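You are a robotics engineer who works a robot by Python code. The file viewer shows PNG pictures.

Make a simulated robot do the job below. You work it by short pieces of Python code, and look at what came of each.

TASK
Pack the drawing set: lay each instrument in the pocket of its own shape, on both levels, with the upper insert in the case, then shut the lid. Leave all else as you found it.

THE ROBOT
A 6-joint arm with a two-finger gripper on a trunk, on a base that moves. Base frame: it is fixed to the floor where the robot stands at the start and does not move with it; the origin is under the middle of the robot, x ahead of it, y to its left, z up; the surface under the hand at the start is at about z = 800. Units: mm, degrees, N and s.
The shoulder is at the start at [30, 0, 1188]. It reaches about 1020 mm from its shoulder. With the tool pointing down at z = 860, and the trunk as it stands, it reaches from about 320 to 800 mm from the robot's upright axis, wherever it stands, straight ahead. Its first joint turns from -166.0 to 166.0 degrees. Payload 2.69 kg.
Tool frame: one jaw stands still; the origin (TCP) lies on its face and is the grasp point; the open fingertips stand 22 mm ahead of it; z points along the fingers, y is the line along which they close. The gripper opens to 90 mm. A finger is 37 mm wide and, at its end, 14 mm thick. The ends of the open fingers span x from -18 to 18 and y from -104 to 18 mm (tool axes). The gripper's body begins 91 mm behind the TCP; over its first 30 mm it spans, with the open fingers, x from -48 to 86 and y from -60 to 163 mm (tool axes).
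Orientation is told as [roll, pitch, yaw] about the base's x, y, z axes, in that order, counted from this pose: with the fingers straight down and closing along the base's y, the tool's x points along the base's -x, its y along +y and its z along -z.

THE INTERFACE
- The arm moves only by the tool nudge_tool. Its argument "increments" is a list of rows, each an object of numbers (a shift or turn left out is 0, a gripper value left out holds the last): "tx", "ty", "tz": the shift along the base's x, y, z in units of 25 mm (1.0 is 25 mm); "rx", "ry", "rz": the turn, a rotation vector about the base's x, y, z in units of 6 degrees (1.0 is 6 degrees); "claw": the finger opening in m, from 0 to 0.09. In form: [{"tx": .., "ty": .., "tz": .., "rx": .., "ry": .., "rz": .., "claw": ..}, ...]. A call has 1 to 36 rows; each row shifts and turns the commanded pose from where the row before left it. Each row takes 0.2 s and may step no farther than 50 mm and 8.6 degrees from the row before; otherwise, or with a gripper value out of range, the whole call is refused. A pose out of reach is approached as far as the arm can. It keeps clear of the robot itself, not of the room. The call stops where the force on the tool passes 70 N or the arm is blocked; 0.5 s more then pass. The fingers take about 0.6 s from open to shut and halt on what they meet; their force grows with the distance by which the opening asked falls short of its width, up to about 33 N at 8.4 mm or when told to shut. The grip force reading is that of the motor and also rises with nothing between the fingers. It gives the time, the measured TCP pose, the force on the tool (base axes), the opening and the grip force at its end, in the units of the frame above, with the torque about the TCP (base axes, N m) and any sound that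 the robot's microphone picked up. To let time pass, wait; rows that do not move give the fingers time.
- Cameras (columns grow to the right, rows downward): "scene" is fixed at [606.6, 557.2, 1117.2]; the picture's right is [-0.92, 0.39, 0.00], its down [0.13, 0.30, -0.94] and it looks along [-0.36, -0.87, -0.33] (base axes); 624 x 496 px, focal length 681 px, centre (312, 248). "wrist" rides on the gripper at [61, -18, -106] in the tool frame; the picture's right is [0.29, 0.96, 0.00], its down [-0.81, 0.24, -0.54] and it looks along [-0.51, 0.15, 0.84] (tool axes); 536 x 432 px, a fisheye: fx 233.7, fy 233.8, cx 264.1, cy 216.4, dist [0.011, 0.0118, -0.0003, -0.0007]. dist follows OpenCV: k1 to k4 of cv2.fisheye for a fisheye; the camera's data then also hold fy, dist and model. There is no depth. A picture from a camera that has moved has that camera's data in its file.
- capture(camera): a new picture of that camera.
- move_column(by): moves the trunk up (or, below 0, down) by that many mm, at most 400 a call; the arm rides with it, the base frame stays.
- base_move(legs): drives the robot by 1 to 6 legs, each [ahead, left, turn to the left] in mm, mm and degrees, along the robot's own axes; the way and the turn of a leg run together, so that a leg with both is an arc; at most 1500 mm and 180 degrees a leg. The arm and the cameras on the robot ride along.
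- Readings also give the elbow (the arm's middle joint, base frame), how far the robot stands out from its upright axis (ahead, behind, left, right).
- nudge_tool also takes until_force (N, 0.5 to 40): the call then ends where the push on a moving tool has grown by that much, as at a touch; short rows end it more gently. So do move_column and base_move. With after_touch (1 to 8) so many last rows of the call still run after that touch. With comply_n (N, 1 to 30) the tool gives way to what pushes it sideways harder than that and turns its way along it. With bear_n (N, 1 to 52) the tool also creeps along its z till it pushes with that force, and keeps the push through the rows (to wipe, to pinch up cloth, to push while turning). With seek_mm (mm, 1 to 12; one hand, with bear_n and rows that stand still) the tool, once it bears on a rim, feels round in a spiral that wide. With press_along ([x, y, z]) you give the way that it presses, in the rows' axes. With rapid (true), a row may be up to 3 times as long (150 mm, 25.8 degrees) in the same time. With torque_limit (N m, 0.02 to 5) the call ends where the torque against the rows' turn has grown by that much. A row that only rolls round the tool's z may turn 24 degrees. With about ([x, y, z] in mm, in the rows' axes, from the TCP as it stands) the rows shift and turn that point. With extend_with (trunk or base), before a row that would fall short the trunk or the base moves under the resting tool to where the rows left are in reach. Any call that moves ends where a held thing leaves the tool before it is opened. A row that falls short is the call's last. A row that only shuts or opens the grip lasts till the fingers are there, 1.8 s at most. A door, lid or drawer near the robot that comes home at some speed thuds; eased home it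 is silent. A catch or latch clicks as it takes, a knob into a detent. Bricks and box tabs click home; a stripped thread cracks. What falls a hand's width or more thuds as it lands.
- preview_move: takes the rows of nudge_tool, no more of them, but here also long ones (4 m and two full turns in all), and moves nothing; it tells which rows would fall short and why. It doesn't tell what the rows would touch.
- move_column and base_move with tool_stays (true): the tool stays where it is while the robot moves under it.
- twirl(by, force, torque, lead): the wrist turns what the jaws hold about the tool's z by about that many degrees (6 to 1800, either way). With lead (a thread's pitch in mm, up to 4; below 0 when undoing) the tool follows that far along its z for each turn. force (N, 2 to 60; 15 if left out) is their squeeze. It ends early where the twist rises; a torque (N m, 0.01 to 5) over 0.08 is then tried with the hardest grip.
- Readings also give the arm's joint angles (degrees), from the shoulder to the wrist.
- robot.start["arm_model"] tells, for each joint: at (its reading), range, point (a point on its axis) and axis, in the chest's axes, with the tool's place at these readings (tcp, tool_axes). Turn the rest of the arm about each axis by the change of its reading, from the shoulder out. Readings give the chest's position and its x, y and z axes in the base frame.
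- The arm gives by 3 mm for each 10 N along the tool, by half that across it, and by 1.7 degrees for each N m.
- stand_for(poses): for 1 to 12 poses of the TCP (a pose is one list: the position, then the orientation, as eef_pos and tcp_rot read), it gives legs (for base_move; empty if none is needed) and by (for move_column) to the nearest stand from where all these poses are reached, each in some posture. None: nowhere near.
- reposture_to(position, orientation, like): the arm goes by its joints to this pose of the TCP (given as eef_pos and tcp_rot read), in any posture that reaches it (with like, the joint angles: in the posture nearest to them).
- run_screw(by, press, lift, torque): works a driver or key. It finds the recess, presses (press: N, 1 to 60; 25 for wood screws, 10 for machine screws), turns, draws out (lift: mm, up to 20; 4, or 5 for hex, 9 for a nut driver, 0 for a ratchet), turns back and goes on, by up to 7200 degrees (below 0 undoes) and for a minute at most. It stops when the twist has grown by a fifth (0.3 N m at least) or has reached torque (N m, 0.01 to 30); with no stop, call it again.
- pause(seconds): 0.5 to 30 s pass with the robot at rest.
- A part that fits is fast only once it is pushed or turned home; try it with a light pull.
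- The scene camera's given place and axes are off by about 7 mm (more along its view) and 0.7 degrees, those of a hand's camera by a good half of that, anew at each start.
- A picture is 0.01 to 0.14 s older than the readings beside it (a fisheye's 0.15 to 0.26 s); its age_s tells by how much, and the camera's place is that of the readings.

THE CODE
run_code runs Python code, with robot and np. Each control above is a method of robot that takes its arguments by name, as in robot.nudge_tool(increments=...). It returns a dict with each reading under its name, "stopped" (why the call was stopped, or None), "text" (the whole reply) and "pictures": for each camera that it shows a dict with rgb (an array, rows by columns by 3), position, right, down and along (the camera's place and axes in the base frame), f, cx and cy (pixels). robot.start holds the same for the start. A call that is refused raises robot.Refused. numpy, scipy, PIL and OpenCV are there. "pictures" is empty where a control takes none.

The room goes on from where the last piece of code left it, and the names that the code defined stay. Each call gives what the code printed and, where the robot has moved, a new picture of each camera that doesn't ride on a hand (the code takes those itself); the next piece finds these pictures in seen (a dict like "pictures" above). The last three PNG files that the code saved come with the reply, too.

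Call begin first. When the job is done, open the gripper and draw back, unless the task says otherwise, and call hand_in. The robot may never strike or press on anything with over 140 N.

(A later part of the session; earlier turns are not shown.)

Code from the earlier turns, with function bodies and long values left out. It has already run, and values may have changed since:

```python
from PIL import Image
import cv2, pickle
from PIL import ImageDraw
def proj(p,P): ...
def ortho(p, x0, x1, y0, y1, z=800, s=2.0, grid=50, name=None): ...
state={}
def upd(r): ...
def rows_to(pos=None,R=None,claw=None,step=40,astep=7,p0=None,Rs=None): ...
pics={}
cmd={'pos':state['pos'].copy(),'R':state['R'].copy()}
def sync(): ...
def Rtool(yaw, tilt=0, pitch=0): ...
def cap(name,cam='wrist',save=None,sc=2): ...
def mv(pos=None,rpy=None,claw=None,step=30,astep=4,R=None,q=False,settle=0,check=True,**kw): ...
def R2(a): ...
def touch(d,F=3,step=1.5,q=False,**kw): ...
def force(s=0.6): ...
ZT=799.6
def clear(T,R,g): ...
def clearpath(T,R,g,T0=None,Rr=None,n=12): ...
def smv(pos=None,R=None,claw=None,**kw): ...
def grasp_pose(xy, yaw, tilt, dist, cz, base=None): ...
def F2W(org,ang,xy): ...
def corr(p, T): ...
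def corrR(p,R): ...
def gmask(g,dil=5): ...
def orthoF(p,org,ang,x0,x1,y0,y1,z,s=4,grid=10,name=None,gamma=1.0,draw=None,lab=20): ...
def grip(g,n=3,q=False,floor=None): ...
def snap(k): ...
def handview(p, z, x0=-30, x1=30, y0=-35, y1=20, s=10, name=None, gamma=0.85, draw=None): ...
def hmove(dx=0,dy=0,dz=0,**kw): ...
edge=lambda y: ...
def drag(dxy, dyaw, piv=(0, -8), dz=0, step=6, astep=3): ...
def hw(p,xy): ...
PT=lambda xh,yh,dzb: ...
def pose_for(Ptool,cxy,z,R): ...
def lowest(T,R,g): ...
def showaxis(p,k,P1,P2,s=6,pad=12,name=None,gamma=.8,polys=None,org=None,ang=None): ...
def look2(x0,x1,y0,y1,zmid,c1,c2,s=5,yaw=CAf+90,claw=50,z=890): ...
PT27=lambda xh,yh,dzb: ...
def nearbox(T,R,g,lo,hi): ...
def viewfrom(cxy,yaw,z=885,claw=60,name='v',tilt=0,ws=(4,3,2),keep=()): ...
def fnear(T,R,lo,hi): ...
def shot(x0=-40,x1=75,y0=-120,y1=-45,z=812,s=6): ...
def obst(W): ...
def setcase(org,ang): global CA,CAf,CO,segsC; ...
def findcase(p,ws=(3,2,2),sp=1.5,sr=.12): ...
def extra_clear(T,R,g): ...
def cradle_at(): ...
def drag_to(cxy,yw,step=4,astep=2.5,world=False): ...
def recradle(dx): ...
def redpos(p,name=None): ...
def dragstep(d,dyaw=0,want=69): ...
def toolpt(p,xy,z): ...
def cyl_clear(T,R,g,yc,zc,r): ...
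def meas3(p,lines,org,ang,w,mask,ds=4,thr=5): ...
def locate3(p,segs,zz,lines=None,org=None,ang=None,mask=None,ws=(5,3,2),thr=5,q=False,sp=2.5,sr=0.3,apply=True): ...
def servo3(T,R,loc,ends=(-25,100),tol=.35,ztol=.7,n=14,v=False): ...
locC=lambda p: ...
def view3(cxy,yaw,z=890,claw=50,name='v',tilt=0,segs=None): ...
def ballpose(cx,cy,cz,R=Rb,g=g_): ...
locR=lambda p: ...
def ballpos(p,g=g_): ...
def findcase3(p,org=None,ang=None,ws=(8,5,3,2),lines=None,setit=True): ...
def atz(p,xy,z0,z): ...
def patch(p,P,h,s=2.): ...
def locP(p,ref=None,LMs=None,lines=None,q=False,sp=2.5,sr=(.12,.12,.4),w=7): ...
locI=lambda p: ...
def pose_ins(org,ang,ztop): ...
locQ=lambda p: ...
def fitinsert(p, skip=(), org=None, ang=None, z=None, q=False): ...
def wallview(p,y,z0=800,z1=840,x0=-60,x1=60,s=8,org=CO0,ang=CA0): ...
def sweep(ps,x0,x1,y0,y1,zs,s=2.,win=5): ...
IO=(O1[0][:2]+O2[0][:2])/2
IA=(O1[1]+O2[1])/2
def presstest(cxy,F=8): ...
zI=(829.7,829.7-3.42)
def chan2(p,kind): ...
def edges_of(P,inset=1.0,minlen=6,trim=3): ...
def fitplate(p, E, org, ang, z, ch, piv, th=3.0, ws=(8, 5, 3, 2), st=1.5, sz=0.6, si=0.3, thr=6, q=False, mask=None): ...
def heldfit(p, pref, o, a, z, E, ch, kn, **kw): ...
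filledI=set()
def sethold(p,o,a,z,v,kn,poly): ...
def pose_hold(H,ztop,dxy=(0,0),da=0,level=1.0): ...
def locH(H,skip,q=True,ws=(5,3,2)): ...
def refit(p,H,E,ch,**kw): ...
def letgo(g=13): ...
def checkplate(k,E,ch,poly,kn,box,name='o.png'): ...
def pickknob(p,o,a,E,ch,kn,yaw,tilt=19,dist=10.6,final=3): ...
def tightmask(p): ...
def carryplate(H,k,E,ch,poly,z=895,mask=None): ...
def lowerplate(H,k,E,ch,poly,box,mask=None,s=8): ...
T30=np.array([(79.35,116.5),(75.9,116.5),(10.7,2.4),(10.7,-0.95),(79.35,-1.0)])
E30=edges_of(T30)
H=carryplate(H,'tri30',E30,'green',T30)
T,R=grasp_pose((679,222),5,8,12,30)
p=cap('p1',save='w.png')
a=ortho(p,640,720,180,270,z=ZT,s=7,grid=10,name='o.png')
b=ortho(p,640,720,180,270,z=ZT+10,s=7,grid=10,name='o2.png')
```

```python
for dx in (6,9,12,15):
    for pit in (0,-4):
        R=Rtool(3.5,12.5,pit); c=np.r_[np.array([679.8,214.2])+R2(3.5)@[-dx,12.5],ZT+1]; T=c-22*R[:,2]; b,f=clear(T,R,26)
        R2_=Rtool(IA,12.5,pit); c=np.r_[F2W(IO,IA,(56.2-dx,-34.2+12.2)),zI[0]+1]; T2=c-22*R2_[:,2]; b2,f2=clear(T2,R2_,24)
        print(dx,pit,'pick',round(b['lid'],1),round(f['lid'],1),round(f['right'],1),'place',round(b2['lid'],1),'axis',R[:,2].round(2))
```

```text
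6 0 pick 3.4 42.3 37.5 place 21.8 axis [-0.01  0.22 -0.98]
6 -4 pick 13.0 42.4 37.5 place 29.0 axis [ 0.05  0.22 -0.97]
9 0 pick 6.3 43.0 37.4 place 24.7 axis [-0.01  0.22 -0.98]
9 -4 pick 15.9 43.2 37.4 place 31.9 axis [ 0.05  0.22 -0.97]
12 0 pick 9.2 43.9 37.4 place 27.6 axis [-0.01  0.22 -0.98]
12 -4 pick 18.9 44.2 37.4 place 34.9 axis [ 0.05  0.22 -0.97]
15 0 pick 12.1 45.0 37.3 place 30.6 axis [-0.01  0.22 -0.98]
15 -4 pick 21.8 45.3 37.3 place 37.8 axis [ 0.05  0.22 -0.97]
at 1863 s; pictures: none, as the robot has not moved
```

```python
ER=np.array([(78.2,-45.1),(78.2,-23.3),(34.25,-23.3),(34.25,-45.1)]); EE=edges_of(ER); KE=(56.2,-34.2)
aE=3.5; oE=np.array([679.8,214.2])-R2(aE)@np.array(KE)
oE,aE,v=fitplate(p,EE,oE,aE,809.6,'pink',KE,th=10,st=.2,sz=1,si=.3,ws=(4,3,2))
def poseE(h,dist=13.5):
    R=Rtool(aE,12.3,-2); c=np.r_[F2W(oE,aE,KE)+R2(aE)@[-10,dist],ZT+h]; return c-22*R[:,2],R
T,R=poseE(18); print(clearpath(T,R,24))
mv(corr(p,T),R=corrR(p,R),claw=24,q=True,settle=3,step=8)
for i in range(3):
    p=cap('p1'); oE,aE,v=fitplate(p,EE,oE,aE,809.6,'pink',KE,th=10,st=.2,sz=1,si=.3,ws=(5,3,2)); T,R=poseE(18); e=T-p['tcp']; print(e.round(2))
    if np.linalg.norm(e[:2])<.8: break
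    mv(cmd['pos']+np.r_[e[:2]*.85,0],q=True,settle=2,check=False)
touch([0,0,-10],3,2.5); touch([0,0,-11],3,1.2)
p2=cap('p2',save='w.png'); handview(p2,809.6,-30,45,-45,25,s=7,name='o.png'); print(force()[0])
```

```text
plate n [ 6 15  6 15] 42 med 0.2 dxy [ 0.38 -0.03] da -0.46 dz -0.72 tilt [-0.    0.02] inset+ -0.01
({'lid': 14.8}, {})
plate n [ 6 15  6  0] 27 med 0.13 dxy [ 1.11 -0.49] da 0.2 dz -0.3 tilt [-0.    0.01] inset+ 0.2
[-1.34 -0.83 -0.62]
plate n [ 6 15  6  0] 27 med 0.16 dxy [-0.86  0.63] da -0.22 dz -0.25 tilt [-0.    0.01] inset+ 0.15
[ 0.44  0.45 -1.52]
touch [670.0, 221.8, 830.3] [12.1, -1.7, 2.9] F [0.1, 0.2, 0.0] gap 24.7 stopped 
touch [669.9, 222.2, 823.3] [12.0, -1.7, 2.9] F [-0.3, 0.3, 0.9] gap 24.0 stopped stopped in row 10: the force on the tool
[2.5 0.3 1.2]
at 1871 s; pictures: scene, w.png, o.png
```

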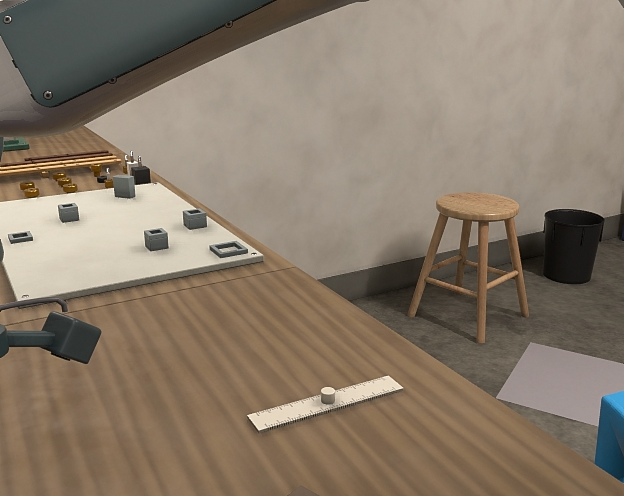

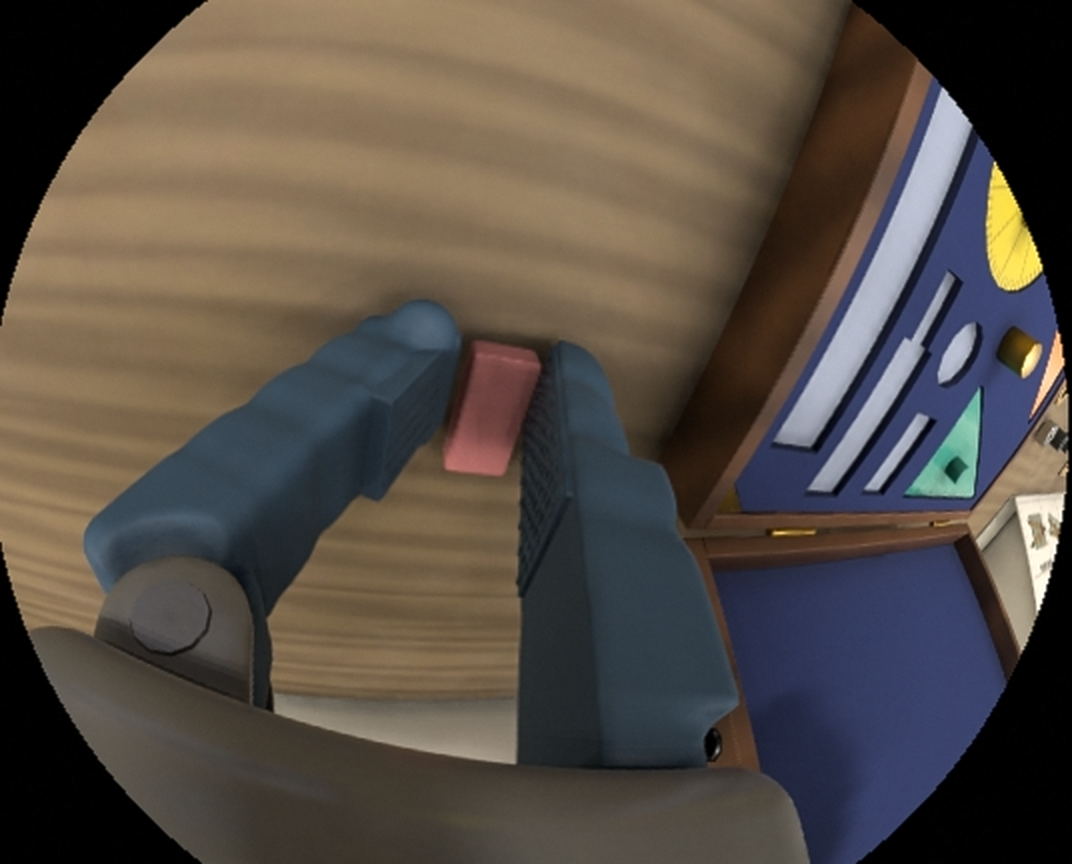

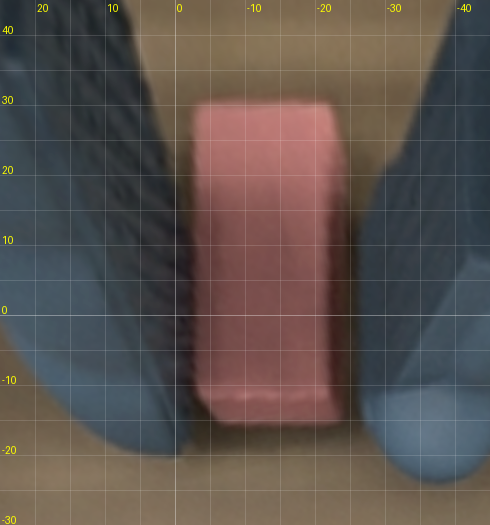

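```python
hmove(dz=-1.2,step=1); grip(17,2); grip(13,2); p3=cap('p3')
hmove(dz=14,step=3,settle=2); p4=cap('p4',save='w.png'); print(state['r']['finger_gap'])
zE=809.6+p4['tcp'][2]-p3['tcp'][2]
a_=handview(p3,809.6,-30,45,-45,25,s=7); b_=handview(p4,zE,-30,45,-45,25,s=7); Image.fromarray(np.hstack([a_,b_])).save('o.png')
TM=tightmask(p4)
o,a,z,v=heldfit(p4,p3,oE,aE,809.6,EE,'pink',KE,th=10,st=3,si=.1,sz=1,ws=(5,3,2),mask=TM)
```

```text
grip: gap 18.6 force 6.4 F [-0.5, -0.7, 3.6] pos [669.9, 222.5, 822.8] None
grip: gap 18.4 force 21.8 F [-0.6, -2.0, 3.1] pos [669.6, 222.0, 822.0] None
18.4
plate n [6 8 6 0] 20 med 0.15 dxy [0.12 1.22] da 0.46 dz -0.24 tilt [0.57 1.99] inset+ 0.01
at 1875 s; pictures: scene, w.png, o.png
```

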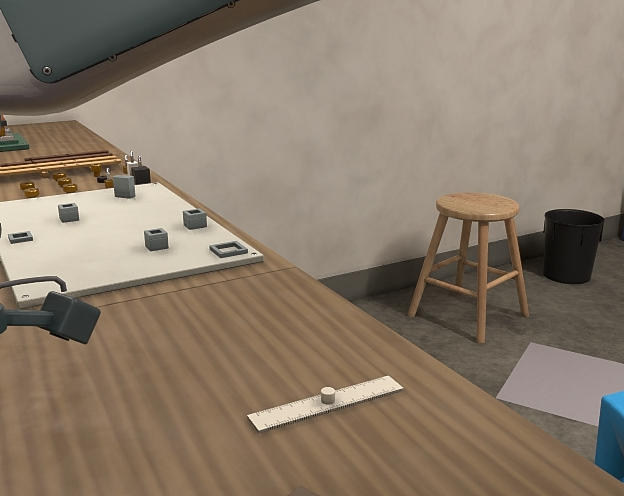

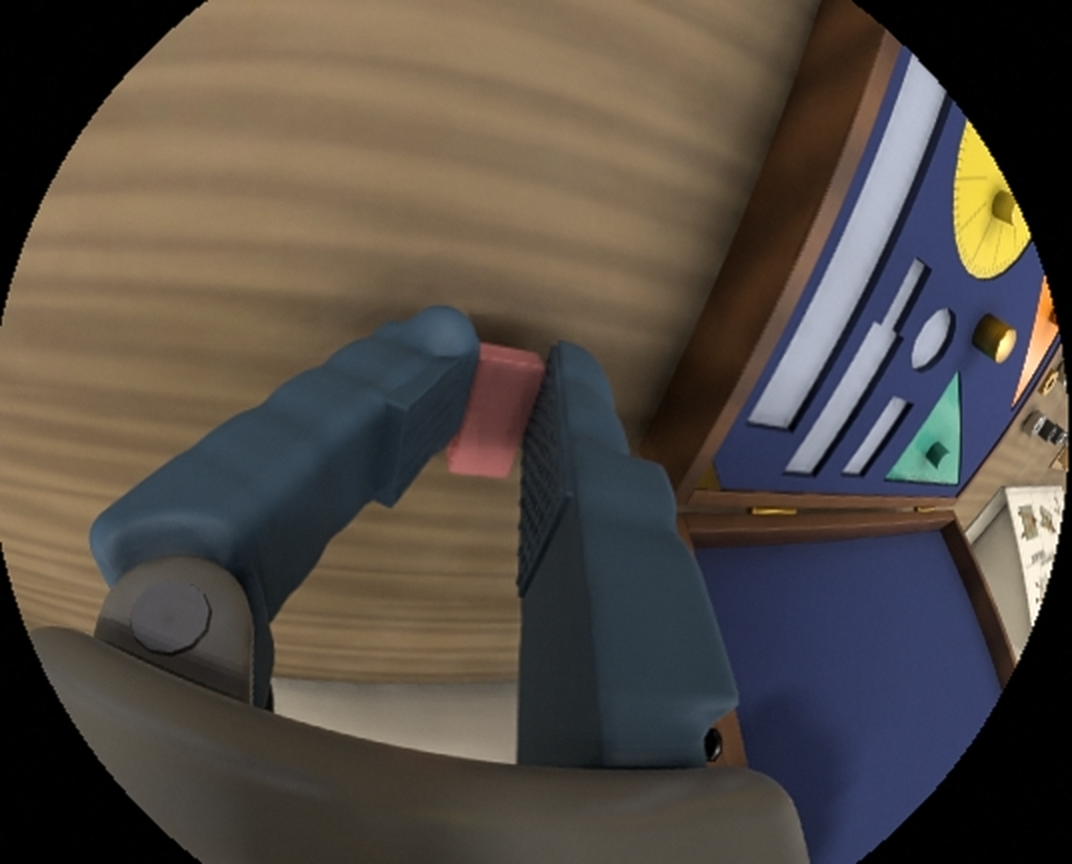

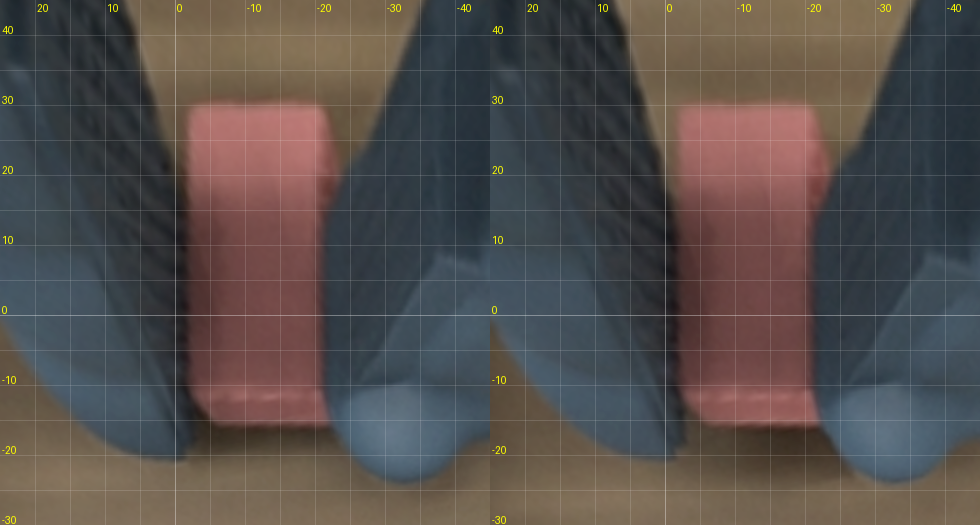

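```python
yw=np.degrees(np.arctan2(-p3['R'][1,0],-p3['R'][0,0])); cE=hw(p3,(9.4,-11.6))
H=sethold(p3,cE-R2(yw)@np.array(KE),yw,809.6,np.zeros(7),KE,ER); H['mask']=gmask(18.4)|H['mask']
T,R=pose_hold(H,zI[0]+11.3); print(lowest(T,R,18.4),lowest(T,R,22),clear(T,R,22)[0]['lid'])
hmove(dx=-45,dz=25,step=10); mv(np.r_[cmd['pos'][:2],895],q=True,step=12); smv([590,380,895],R,q=True,step=20)
T2,R=pose_hold(H,zI[0]+38); smv(T2,R,q=True,settle=2,step=12)
p=cap('q0'); locH(H,[],q=False,ws=(8,5,3,2))(p)
mv(corr(p,T+[0,0,7]),R=corrR(p,R),q=True,settle=2,step=8)
T,R=pose_hold(H,zI[0]+11.8,dxy=(0,.3))
p=servo3(T+[0,0,3],R,locH(H,[]),ends=(12,-30),tol=.5,n=4)
p=servo3(T,R,locH(H,[]),ends=(12,-30),tol=.33,v=True,n=10,ztol=.8)
zt_=(p['tcp']+p['R']@H['K'])[2]
orthoF(p,IO,IA,20,92,-65,-5,zt_,9,draw=[ER],lab=10,name='o.png'); cap('q2',save='w.png'); print(zt_,lowest(p['tcp'],p['R'],18.4))
```

```text
(np.float64(831.3116521711331), np.float64(831.9528619872304)) (np.float64(831.3116521711331), np.float64(830.8288311034289)) 28.83457128737391
loc n 128 inl 126 med 0.08 dv [ 0.17  1.35 -0.87  0.66 -0.12  0.27] sd [0.26 0.22 0.37] TCP [633.27 393.15 880.93]
  servo 1 worst 0.54 [-0.46 -0.09  0.07] [-0.07  0.19  0.25] F [-0.6, -0.1, 0.1]
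  servo 0 worst 0.54 [-0.47 -0.09 -2.94] [-0.09  0.17  0.26] F [-0.6, -0.1, 0.1]
  servo 1 worst 4.11 [0.03 3.57 1.65] [ 0.58 -0.    0.69] F [-0.7, 0.7, -0.7]
  servo 2 worst 3.78 [ 0.47 -3.4  -1.51] [-0.02  0.06 -0.63] F [-0.2, -1.0, -0.7]
  servo 3 worst 0.96 [-0.57 -0.58 -0.43] [-0.41 -0.04 -0.17] F [0.2, 1.2, 0.4]
  servo 4 worst 0.34 [-0.11 -0.18  0.52] [-0.13 -0.03 -0.2 ] F [0.2, 0.5, -0.7]
840.9595539732153 (np.float64(831.3088964312503), np.float64(831.8725854480725))
at 1887 s; pictures: scene, o.png, w.png
```

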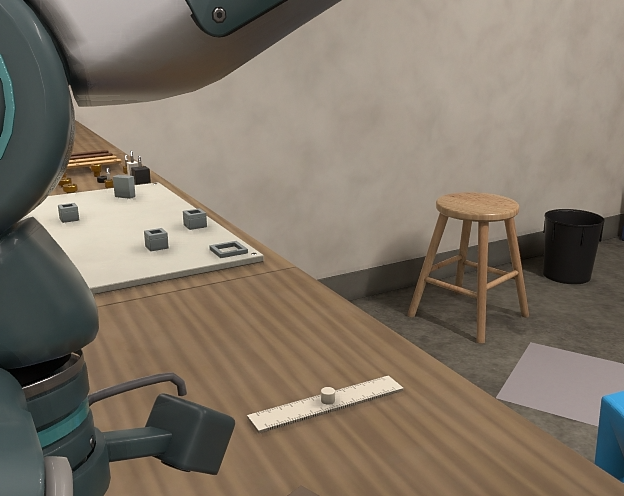

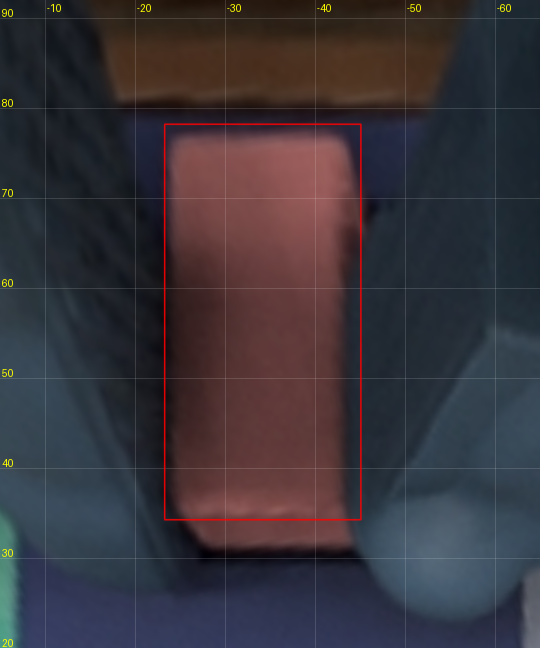

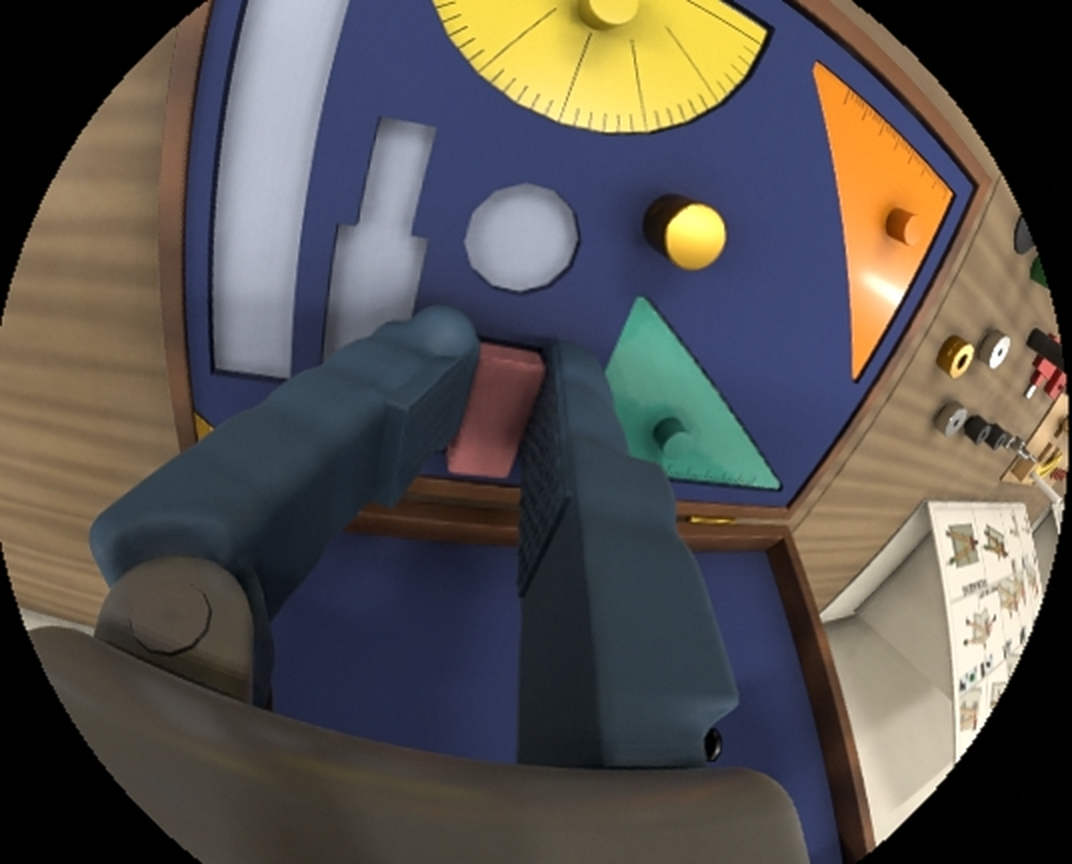

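```python
grip(22,3,floor=800); p5=cap('q5'); locH(H,[])(p5)
hmove(dz=16,step=4,settle=0); smv(cmd['pos']+[-12,0,25],q=True,settle=2,claw=40)
p=cap('i0',save='w.png'); locH(None,['eraser'],q=False)(p)
a_=orthoF(p,IO,IA,20,92,-65,-5,zI[0],8,draw=[ER],lab=10); b_=orthoF(p,IO,IA,20,92,-65,-5,zI[1]+10,8,draw=[ER],lab=10); Image.fromarray(np.hstack([a_,b_])).save('o.png')
fitplate(p,EE,IO,IA,zI[1]+10,'pink',KE,th=6.6,st=3,si=.1,sz=3,ws=(4,3,2))
```

```text
grip: gap 21.7 force 0.0 F [1.3, 0.2, -0.5] pos [634.3, 387.2, 853.8] None
loc n 99 inl 98 med 0.08 dv [ 0.89  0.   -2.9   0.74 -0.03  0.14] sd [0.35 0.61 1.  ] TCP [622.09 390.3  895.  ]
plate n [ 6 15  6 15] 42 med 0.15 dxy [0.01 0.39] da -0.61 dz -0.93 tilt [ 0.66 -4.49] inset+ 0.05
at 1890 s; pictures: scene, w.png, o.png
```

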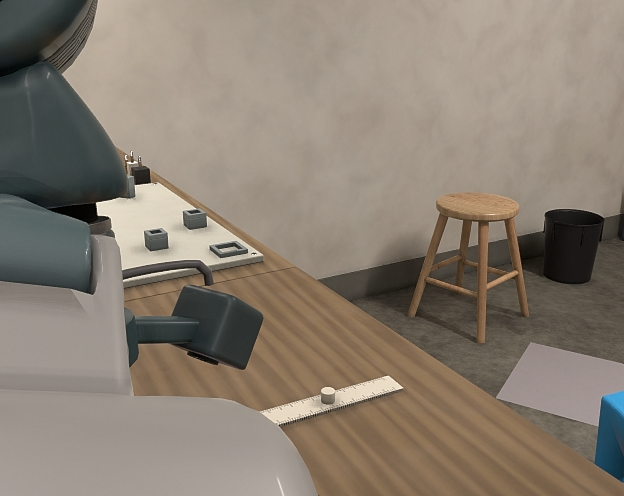

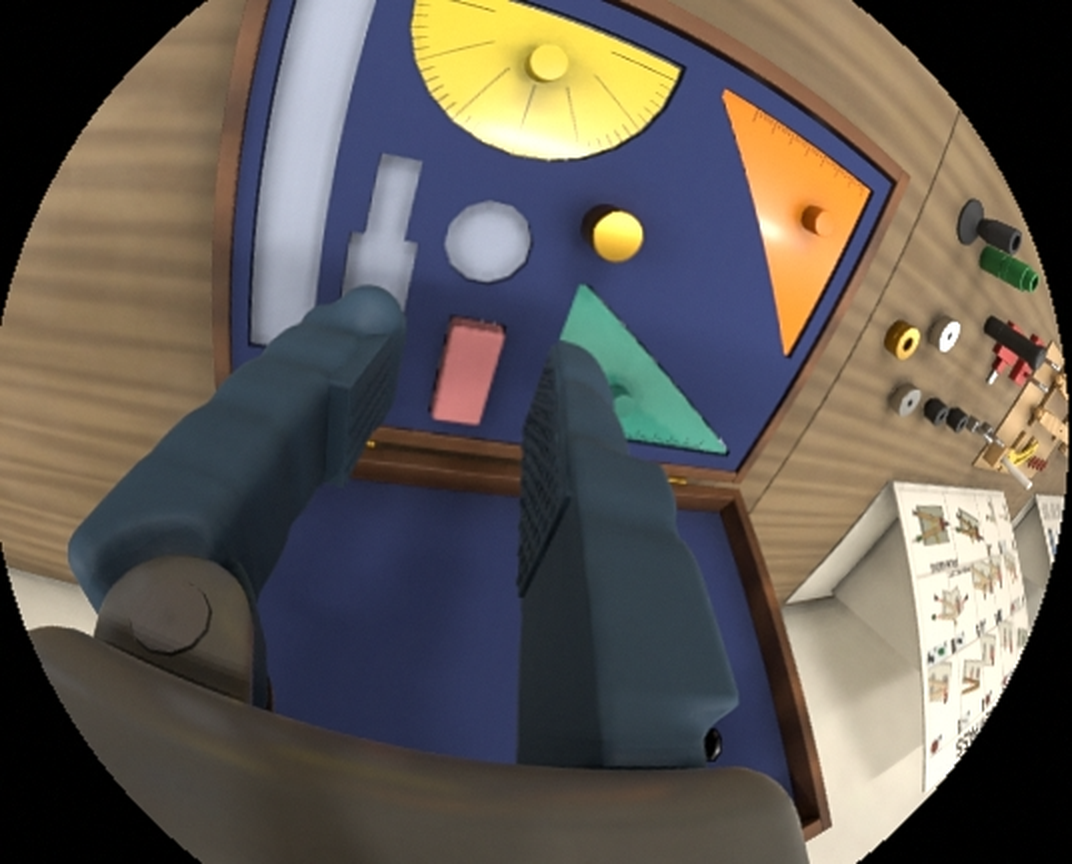

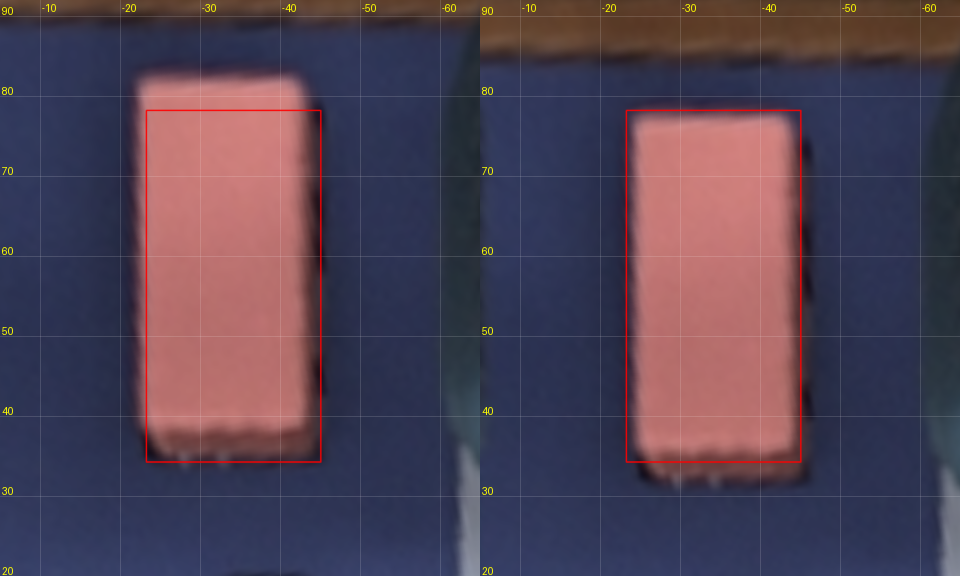

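```python
filledI.add('eraser')
smv([520,330,930],Rtool(0,0),claw=0,q=True)
smv([400,250,980],q=True)
r=upd(robot.base_move(legs=[[-130,0,0]])); sync(); print(r['robot x, y, heading'],r['eef_pos'])
F_=[]
def az_pose(az,rad,z,pitch=0):
    b=np.array(state['r']['robot x, y, heading'][:2]); return np.r_[b+rad*np.array([np.cos(np.radians(az)),np.sin(np.radians(az))]),z],Rtool(az,0,pitch)
cur=-10
for az in (-10,-45,-80,-115,-150):
    T,R=az_pose(az,480,1000); mv(T,R=R,q=True,settle=2,step=40,astep=6); F_.append(cap('F%d'%len(F_)))
Image.fromarray(np.vstack([np.hstack([q['rgb'] for q in F_[:3]]),np.hstack([q['rgb'] for q in F_[3:]]+[F_[0]['rgb']*0])])).save('w.png')
ortho(F_[2],-1100,600,-1200,700,z=0,s=.5,grid=100,name='o.png');
```

```text
[-180.8, 314.6, 0.6] [269.3, 250.8, 978.4]
at 1905 s; pictures: scene, w.png, o.png
```

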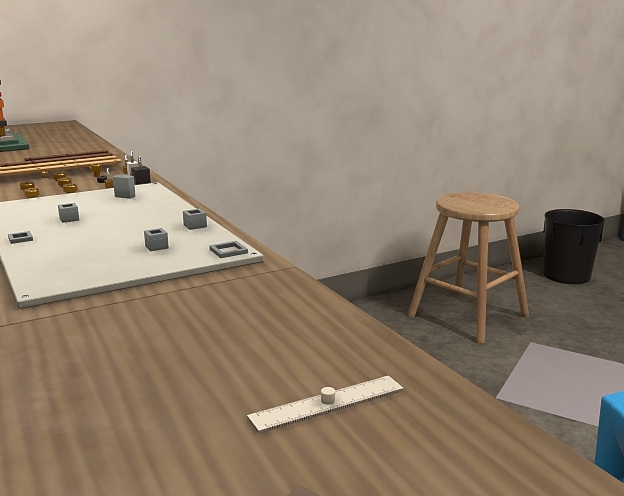

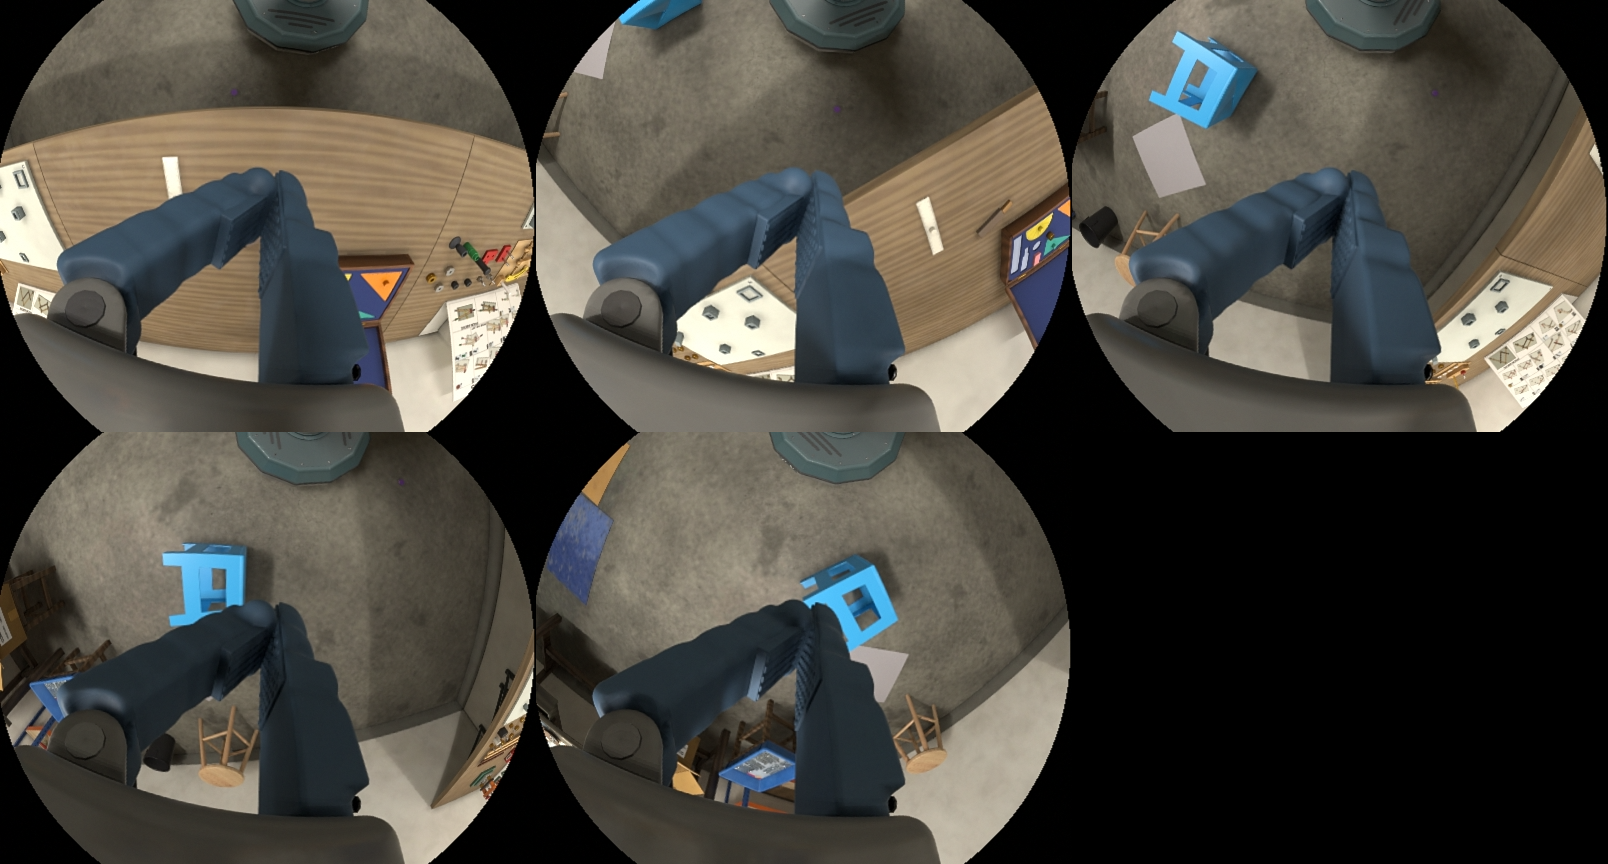

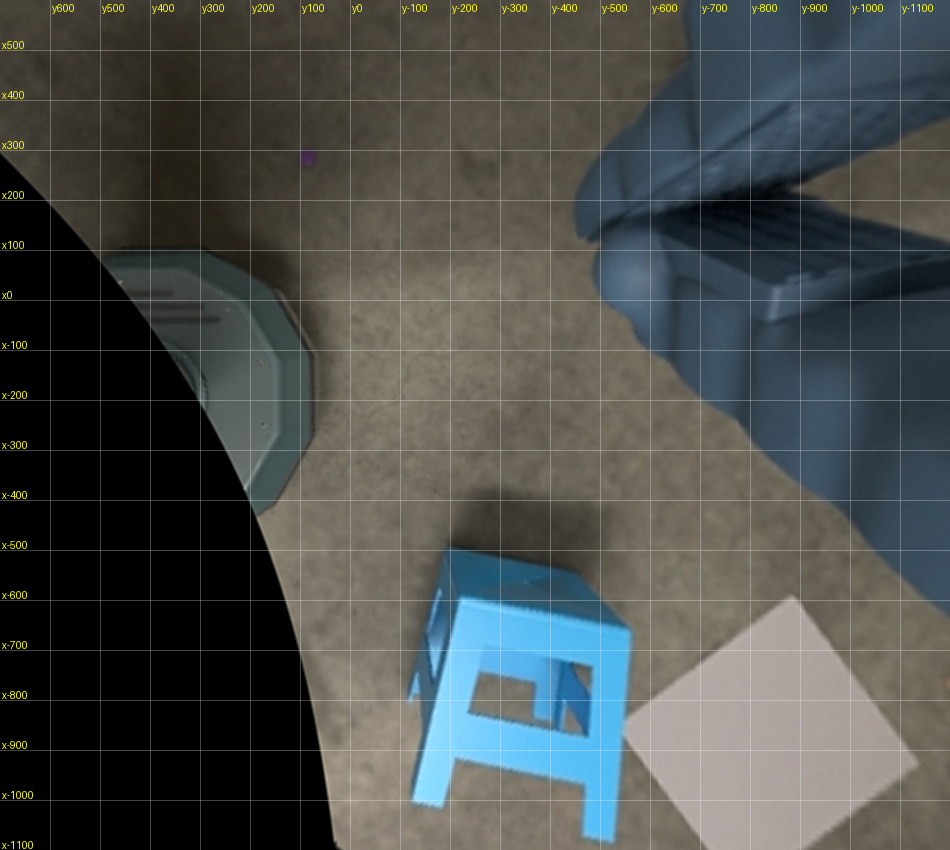

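```python
for az in (-115,-75):
    T,R=az_pose(az,480,1000); mv(T,R=R,q=True,step=40,astep=6)
for z_,rad in ((750,500),(500,500),(300,500),(200,480)):
    T,R=az_pose(-75,rad,z_); print(robot.preview_move(increments=rows_to(T,R,None,40,6,cmd['pos'],cmd['R']))['text'][:200]); r=mv(T,R=R,q=True,step=30); print(r['joint angles'],r['elbow'],r['chest position'])
mv(R=Rtool(-75+150,0),q=True,astep=6,claw=60,settle=2)
p=cap('B0',save='w.png',sc=2); print(state['r']['text'])
```

```text
every row is in reach
[78.7, 31.1, 0.0, 113.9, 0.1, 34.8, -3.2] [-102.9, 77.3, 1271.0] [-181.8, 315.1, 945.6]
every row is in reach
[78.7, 62.9, 0.0, 105.4, 0.4, 11.5, -3.6] [-74.1, -55.9, 1098.5] [-181.6, 314.6, 945.6]
every row is in reach
[78.4, 90.5, 0.0, 82.0, 0.6, 7.4, -3.4] [-66.8, -80.5, 902.7] [-182.2, 312.9, 946.0]
every row is in reach
[78.8, 104.8, 0.0, 66.7, 0.6, 8.3, -3.8] [-72.0, -58.0, 806.4] [-182.2, 313.1, 945.9]
t: 1924.5
eef_pos: [-56.6, -148.6, 201.4]
tcp_rot: [0.1, -0.2, 74.8]
ft_force: [-0.3, -0.5, -0.4]
mean force: [0.09, -0.24, -0.2]
torque: [-0.01, 0.03, -0.02]
finger_gap: 60.1
grasp_force: 0.0
joint angles: [78.8, 104.7, 0.0, 67.1, 0.4, 8.2, -153.6]
elbow: [-73.5, -57.4, 805.8]
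joints allow a turn about the tool's z of: [330.0, -20.0]
trunk travel left (down, up): [-15.0, 525.0]
robot x, y, heading: [-180.5, 314.6, 0.6]
stands out: [270.0, 270.0, 270.0, 555.0]
chest position: [-182.2, 313.1, 945.9]
chest axes: [[1.0, 0.0073, -0.001], [-0.0073, 1.0, 0.0031], [0.001, -0.0031, 1.0]]
at 1925 s; pictures: scene, w.png
```

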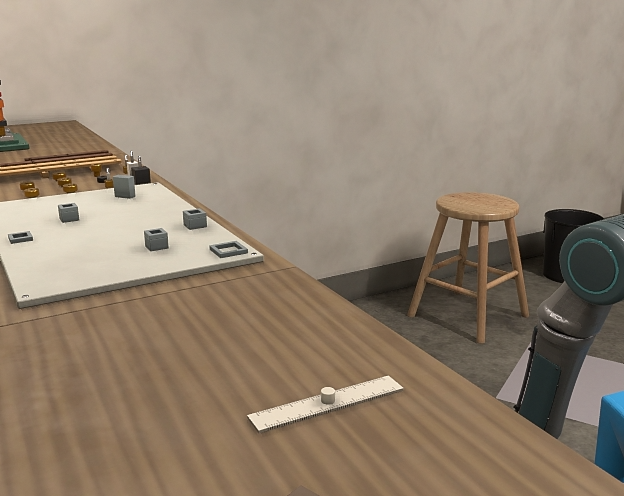

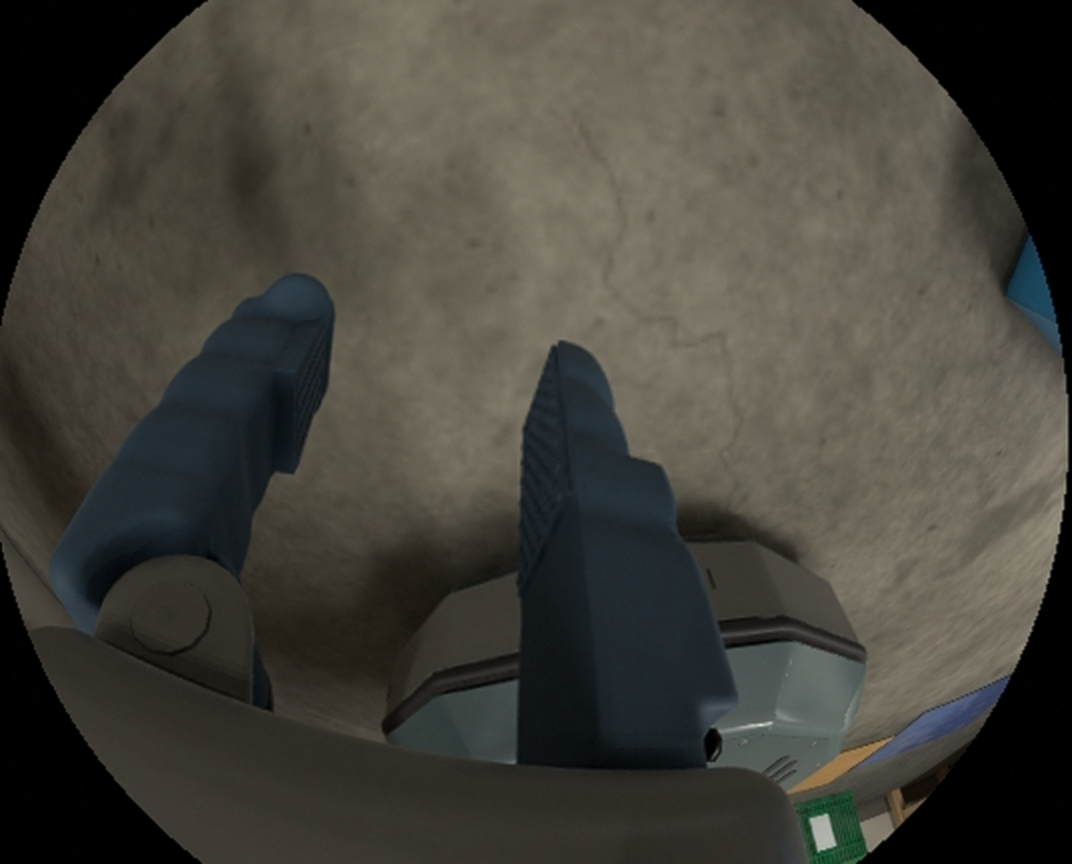

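```python
BV=[p]
for az,rad,z_,dyaw in ((-75,450,112,165),(-75,640,240,165),(-75,400,112,165)):
    T,R=az_pose(az,rad,z_); mv(T,R=Rtool(az+dyaw,0),q=True,step=25,claw=90,settle=2); BV.append(cap('B%d'%len(BV)))
Image.fromarray(np.vstack([np.hstack([cv2.resize(q['rgb'],None,fx=1.4,fy=1.4) for q in BV[:2]]),np.hstack([cv2.resize(q['rgb'],None,fx=1.4,fy=1.4) for q in BV[2:]])])).save('w.png')
def sideview(p,bxy,ang,r,t0=-160,t1=160,z0=-20,z1=260,s=2.5,gamma=.6):
    ts=t0+(np.arange(int((t1-t0)*s))+.5)/s; zs=z1-(np.arange(int((z1-z0)*s))+.5)/s; Z,Tt=np.meshgrid(zs,ts,indexing='ij')
    W=np.stack([np.full_like(Tt,r),Tt],-1)@R2(ang).T+np.array(bxy); uv=proj(p,np.concatenate([W,Z[...,None]],-1)).astype(np.float32)
    im=cv2.remap(p['rgb'],uv[...,0],uv[...,1],cv2.INTER_CUBIC); im=(255*(im/255.)**gamma).astype(np.uint8); I=Image.fromarray(im); d=ImageDraw.Draw(I,'RGBA')
    for z in range(0,z1,20): d.line([(0,(z1-z)*s),(I.width,(z1-z)*s)],fill=(255,255,0,40)); d.text((2,(z1-z)*s-11),str(z),fill=(255,255,0,255))
    return np.array(I)
bxy=np.array(state['r']['robot x, y, heading'][:2])
Image.fromarray(np.hstack([sideview(q,bxy,-89.4,258,t0=-110,t1=110,z1=200,s=2) for q in BV[1:]])).save('o.png')
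```

```text
Traceback (most recent call last):
  File "code284", line 3, in <module>
    T,R=az_pose(az,rad,z_); mv(T,R=Rtool(az+dyaw,0),q=True,step=25,claw=90,settle=2); BV.append(cap('B%d'%len(BV)))
                            ~~^^^^^^^^^^^^^^^^^^^^^^^^^^^^^^^^^^^^^^^^^^^^^^^^^^^^^^
  File "code19", line 24, in mv
    if 'every row is in reach' not in tx: raise Short(tx)
                                          ^^^^^^^^^^^^^^^
Short: would fall short: row 4 (row 4: joint 2 at its end (1 is at the shoulder); short by 10.0 mm and 1.0 degrees; no clear posture reaches the last pose from here; it does with the base -71.0 mm ahead and -71.0 to the left; with extend_with the robot looks for a place from which the rows are in reach)
at 1925 s; pictures: scene
```

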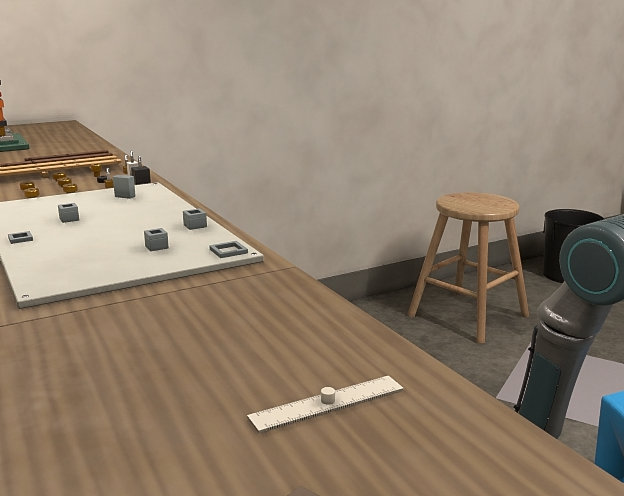

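```python
r=upd(robot.move_column(by=-15)); sync(); print(r['text'])
BV=[pics['B0']]
for az,rad,z_,dyaw in ((-75,440,125,165),(-75,600,240,165),(-75,390,115,165)):
    T,R=az_pose(az,rad,z_); r=mv(T,R=Rtool(az+dyaw,0),q=True,step=25,claw=90,settle=2); BV.append(cap('B%d'%len(BV))); print(r['joint angles'],r['chest position'],r['trunk travel left (down, up)'])
Image.fromarray(np.vstack([np.hstack([cv2.resize(q['rgb'],None,fx=1.4,fy=1.4) for q in BV[:2]]),np.hstack([cv2.resize(q['rgb'],None,fx=1.4,fy=1.4) for q in BV[2:]])])).save('w.png')
def sideview(p,bxy,ang,r,t0=-160,t1=160,z0=-20,z1=260,s=2.5,gamma=.6):
    ts=t0+(np.arange(int((t1-t0)*s))+.5)/s; zs=z1-(np.arange(int((z1-z0)*s))+.5)/s; Z,Tt=np.meshgrid(zs,ts,indexing='ij')
    W=np.stack([np.full_like(Tt,r),Tt],-1)@R2(ang).T+np.array(bxy); uv=proj(p,np.concatenate([W,Z[...,None]],-1)).astype(np.float32)
    im=cv2.remap(p['rgb'],uv[...,0],uv[...,1],cv2.INTER_CUBIC); im=(255*(im/255.)**gamma).astype(np.uint8); I=Image.fromarray(im); d=ImageDraw.Draw(I,'RGBA')
    for z in range(0,z1,20): d.line([(0,(z1-z)*s),(I.width,(z1-z)*s)],fill=(255,255,0,40)); d.text((2,(z1-z)*s-11),str(z),fill=(255,255,0,255))
    return np.array(I)
bxy=np.array(state['r']['robot x, y, heading'][:2])
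Image.fromarray(np.hstack([sideview(q,bxy,-89.4,258,t0=-110,t1=110,z1=200,s=2) for q in BV[1:]])).save('o.png')
```

```text
t: 1925.4
eef_pos: [-55.0, -149.1, 185.1]
tcp_rot: [0.1, -0.2, 74.8]
ft_force: [0.4, 0.0, 0.0]
torque: [0.03, -0.01, -0.03]
finger_gap: 60.1
grasp_force: 0.0
joint angles: [78.8, 105.0, 0.0, 66.6, 0.4, 8.4, -153.5]
elbow: [-73.1, -57.3, 791.4]
trunk travel left (down, up): [0.0, 540.0]
robot x, y, heading: [-180.5, 314.6, 0.6]
stands out: [270.0, 270.0, 270.0, 556.0]
chest position: [-181.3, 313.6, 932.8]
chest axes: [[1.0, 0.0073, -0.001], [-0.0073, 1.0, 0.0031], [0.001, -0.0031, 1.0]]
[79.3, 113.6, 0.0, 60.5, 0.2, 5.6, -169.2] [-181.3, 313.8, 932.8] [0.0, 540.0]
[77.9, 104.4, 0.0, 47.6, 0.0, 27.9, -167.5] [-181.1, 313.3, 932.8] [0.0, 540.0]
[79.8, 114.0, 0.0, 67.5, -1.2, -1.8, -168.2] [-181.4, 314.0, 932.8] [0.0, 540.0]
at 1931 s; pictures: scene, w.png, o.png
```

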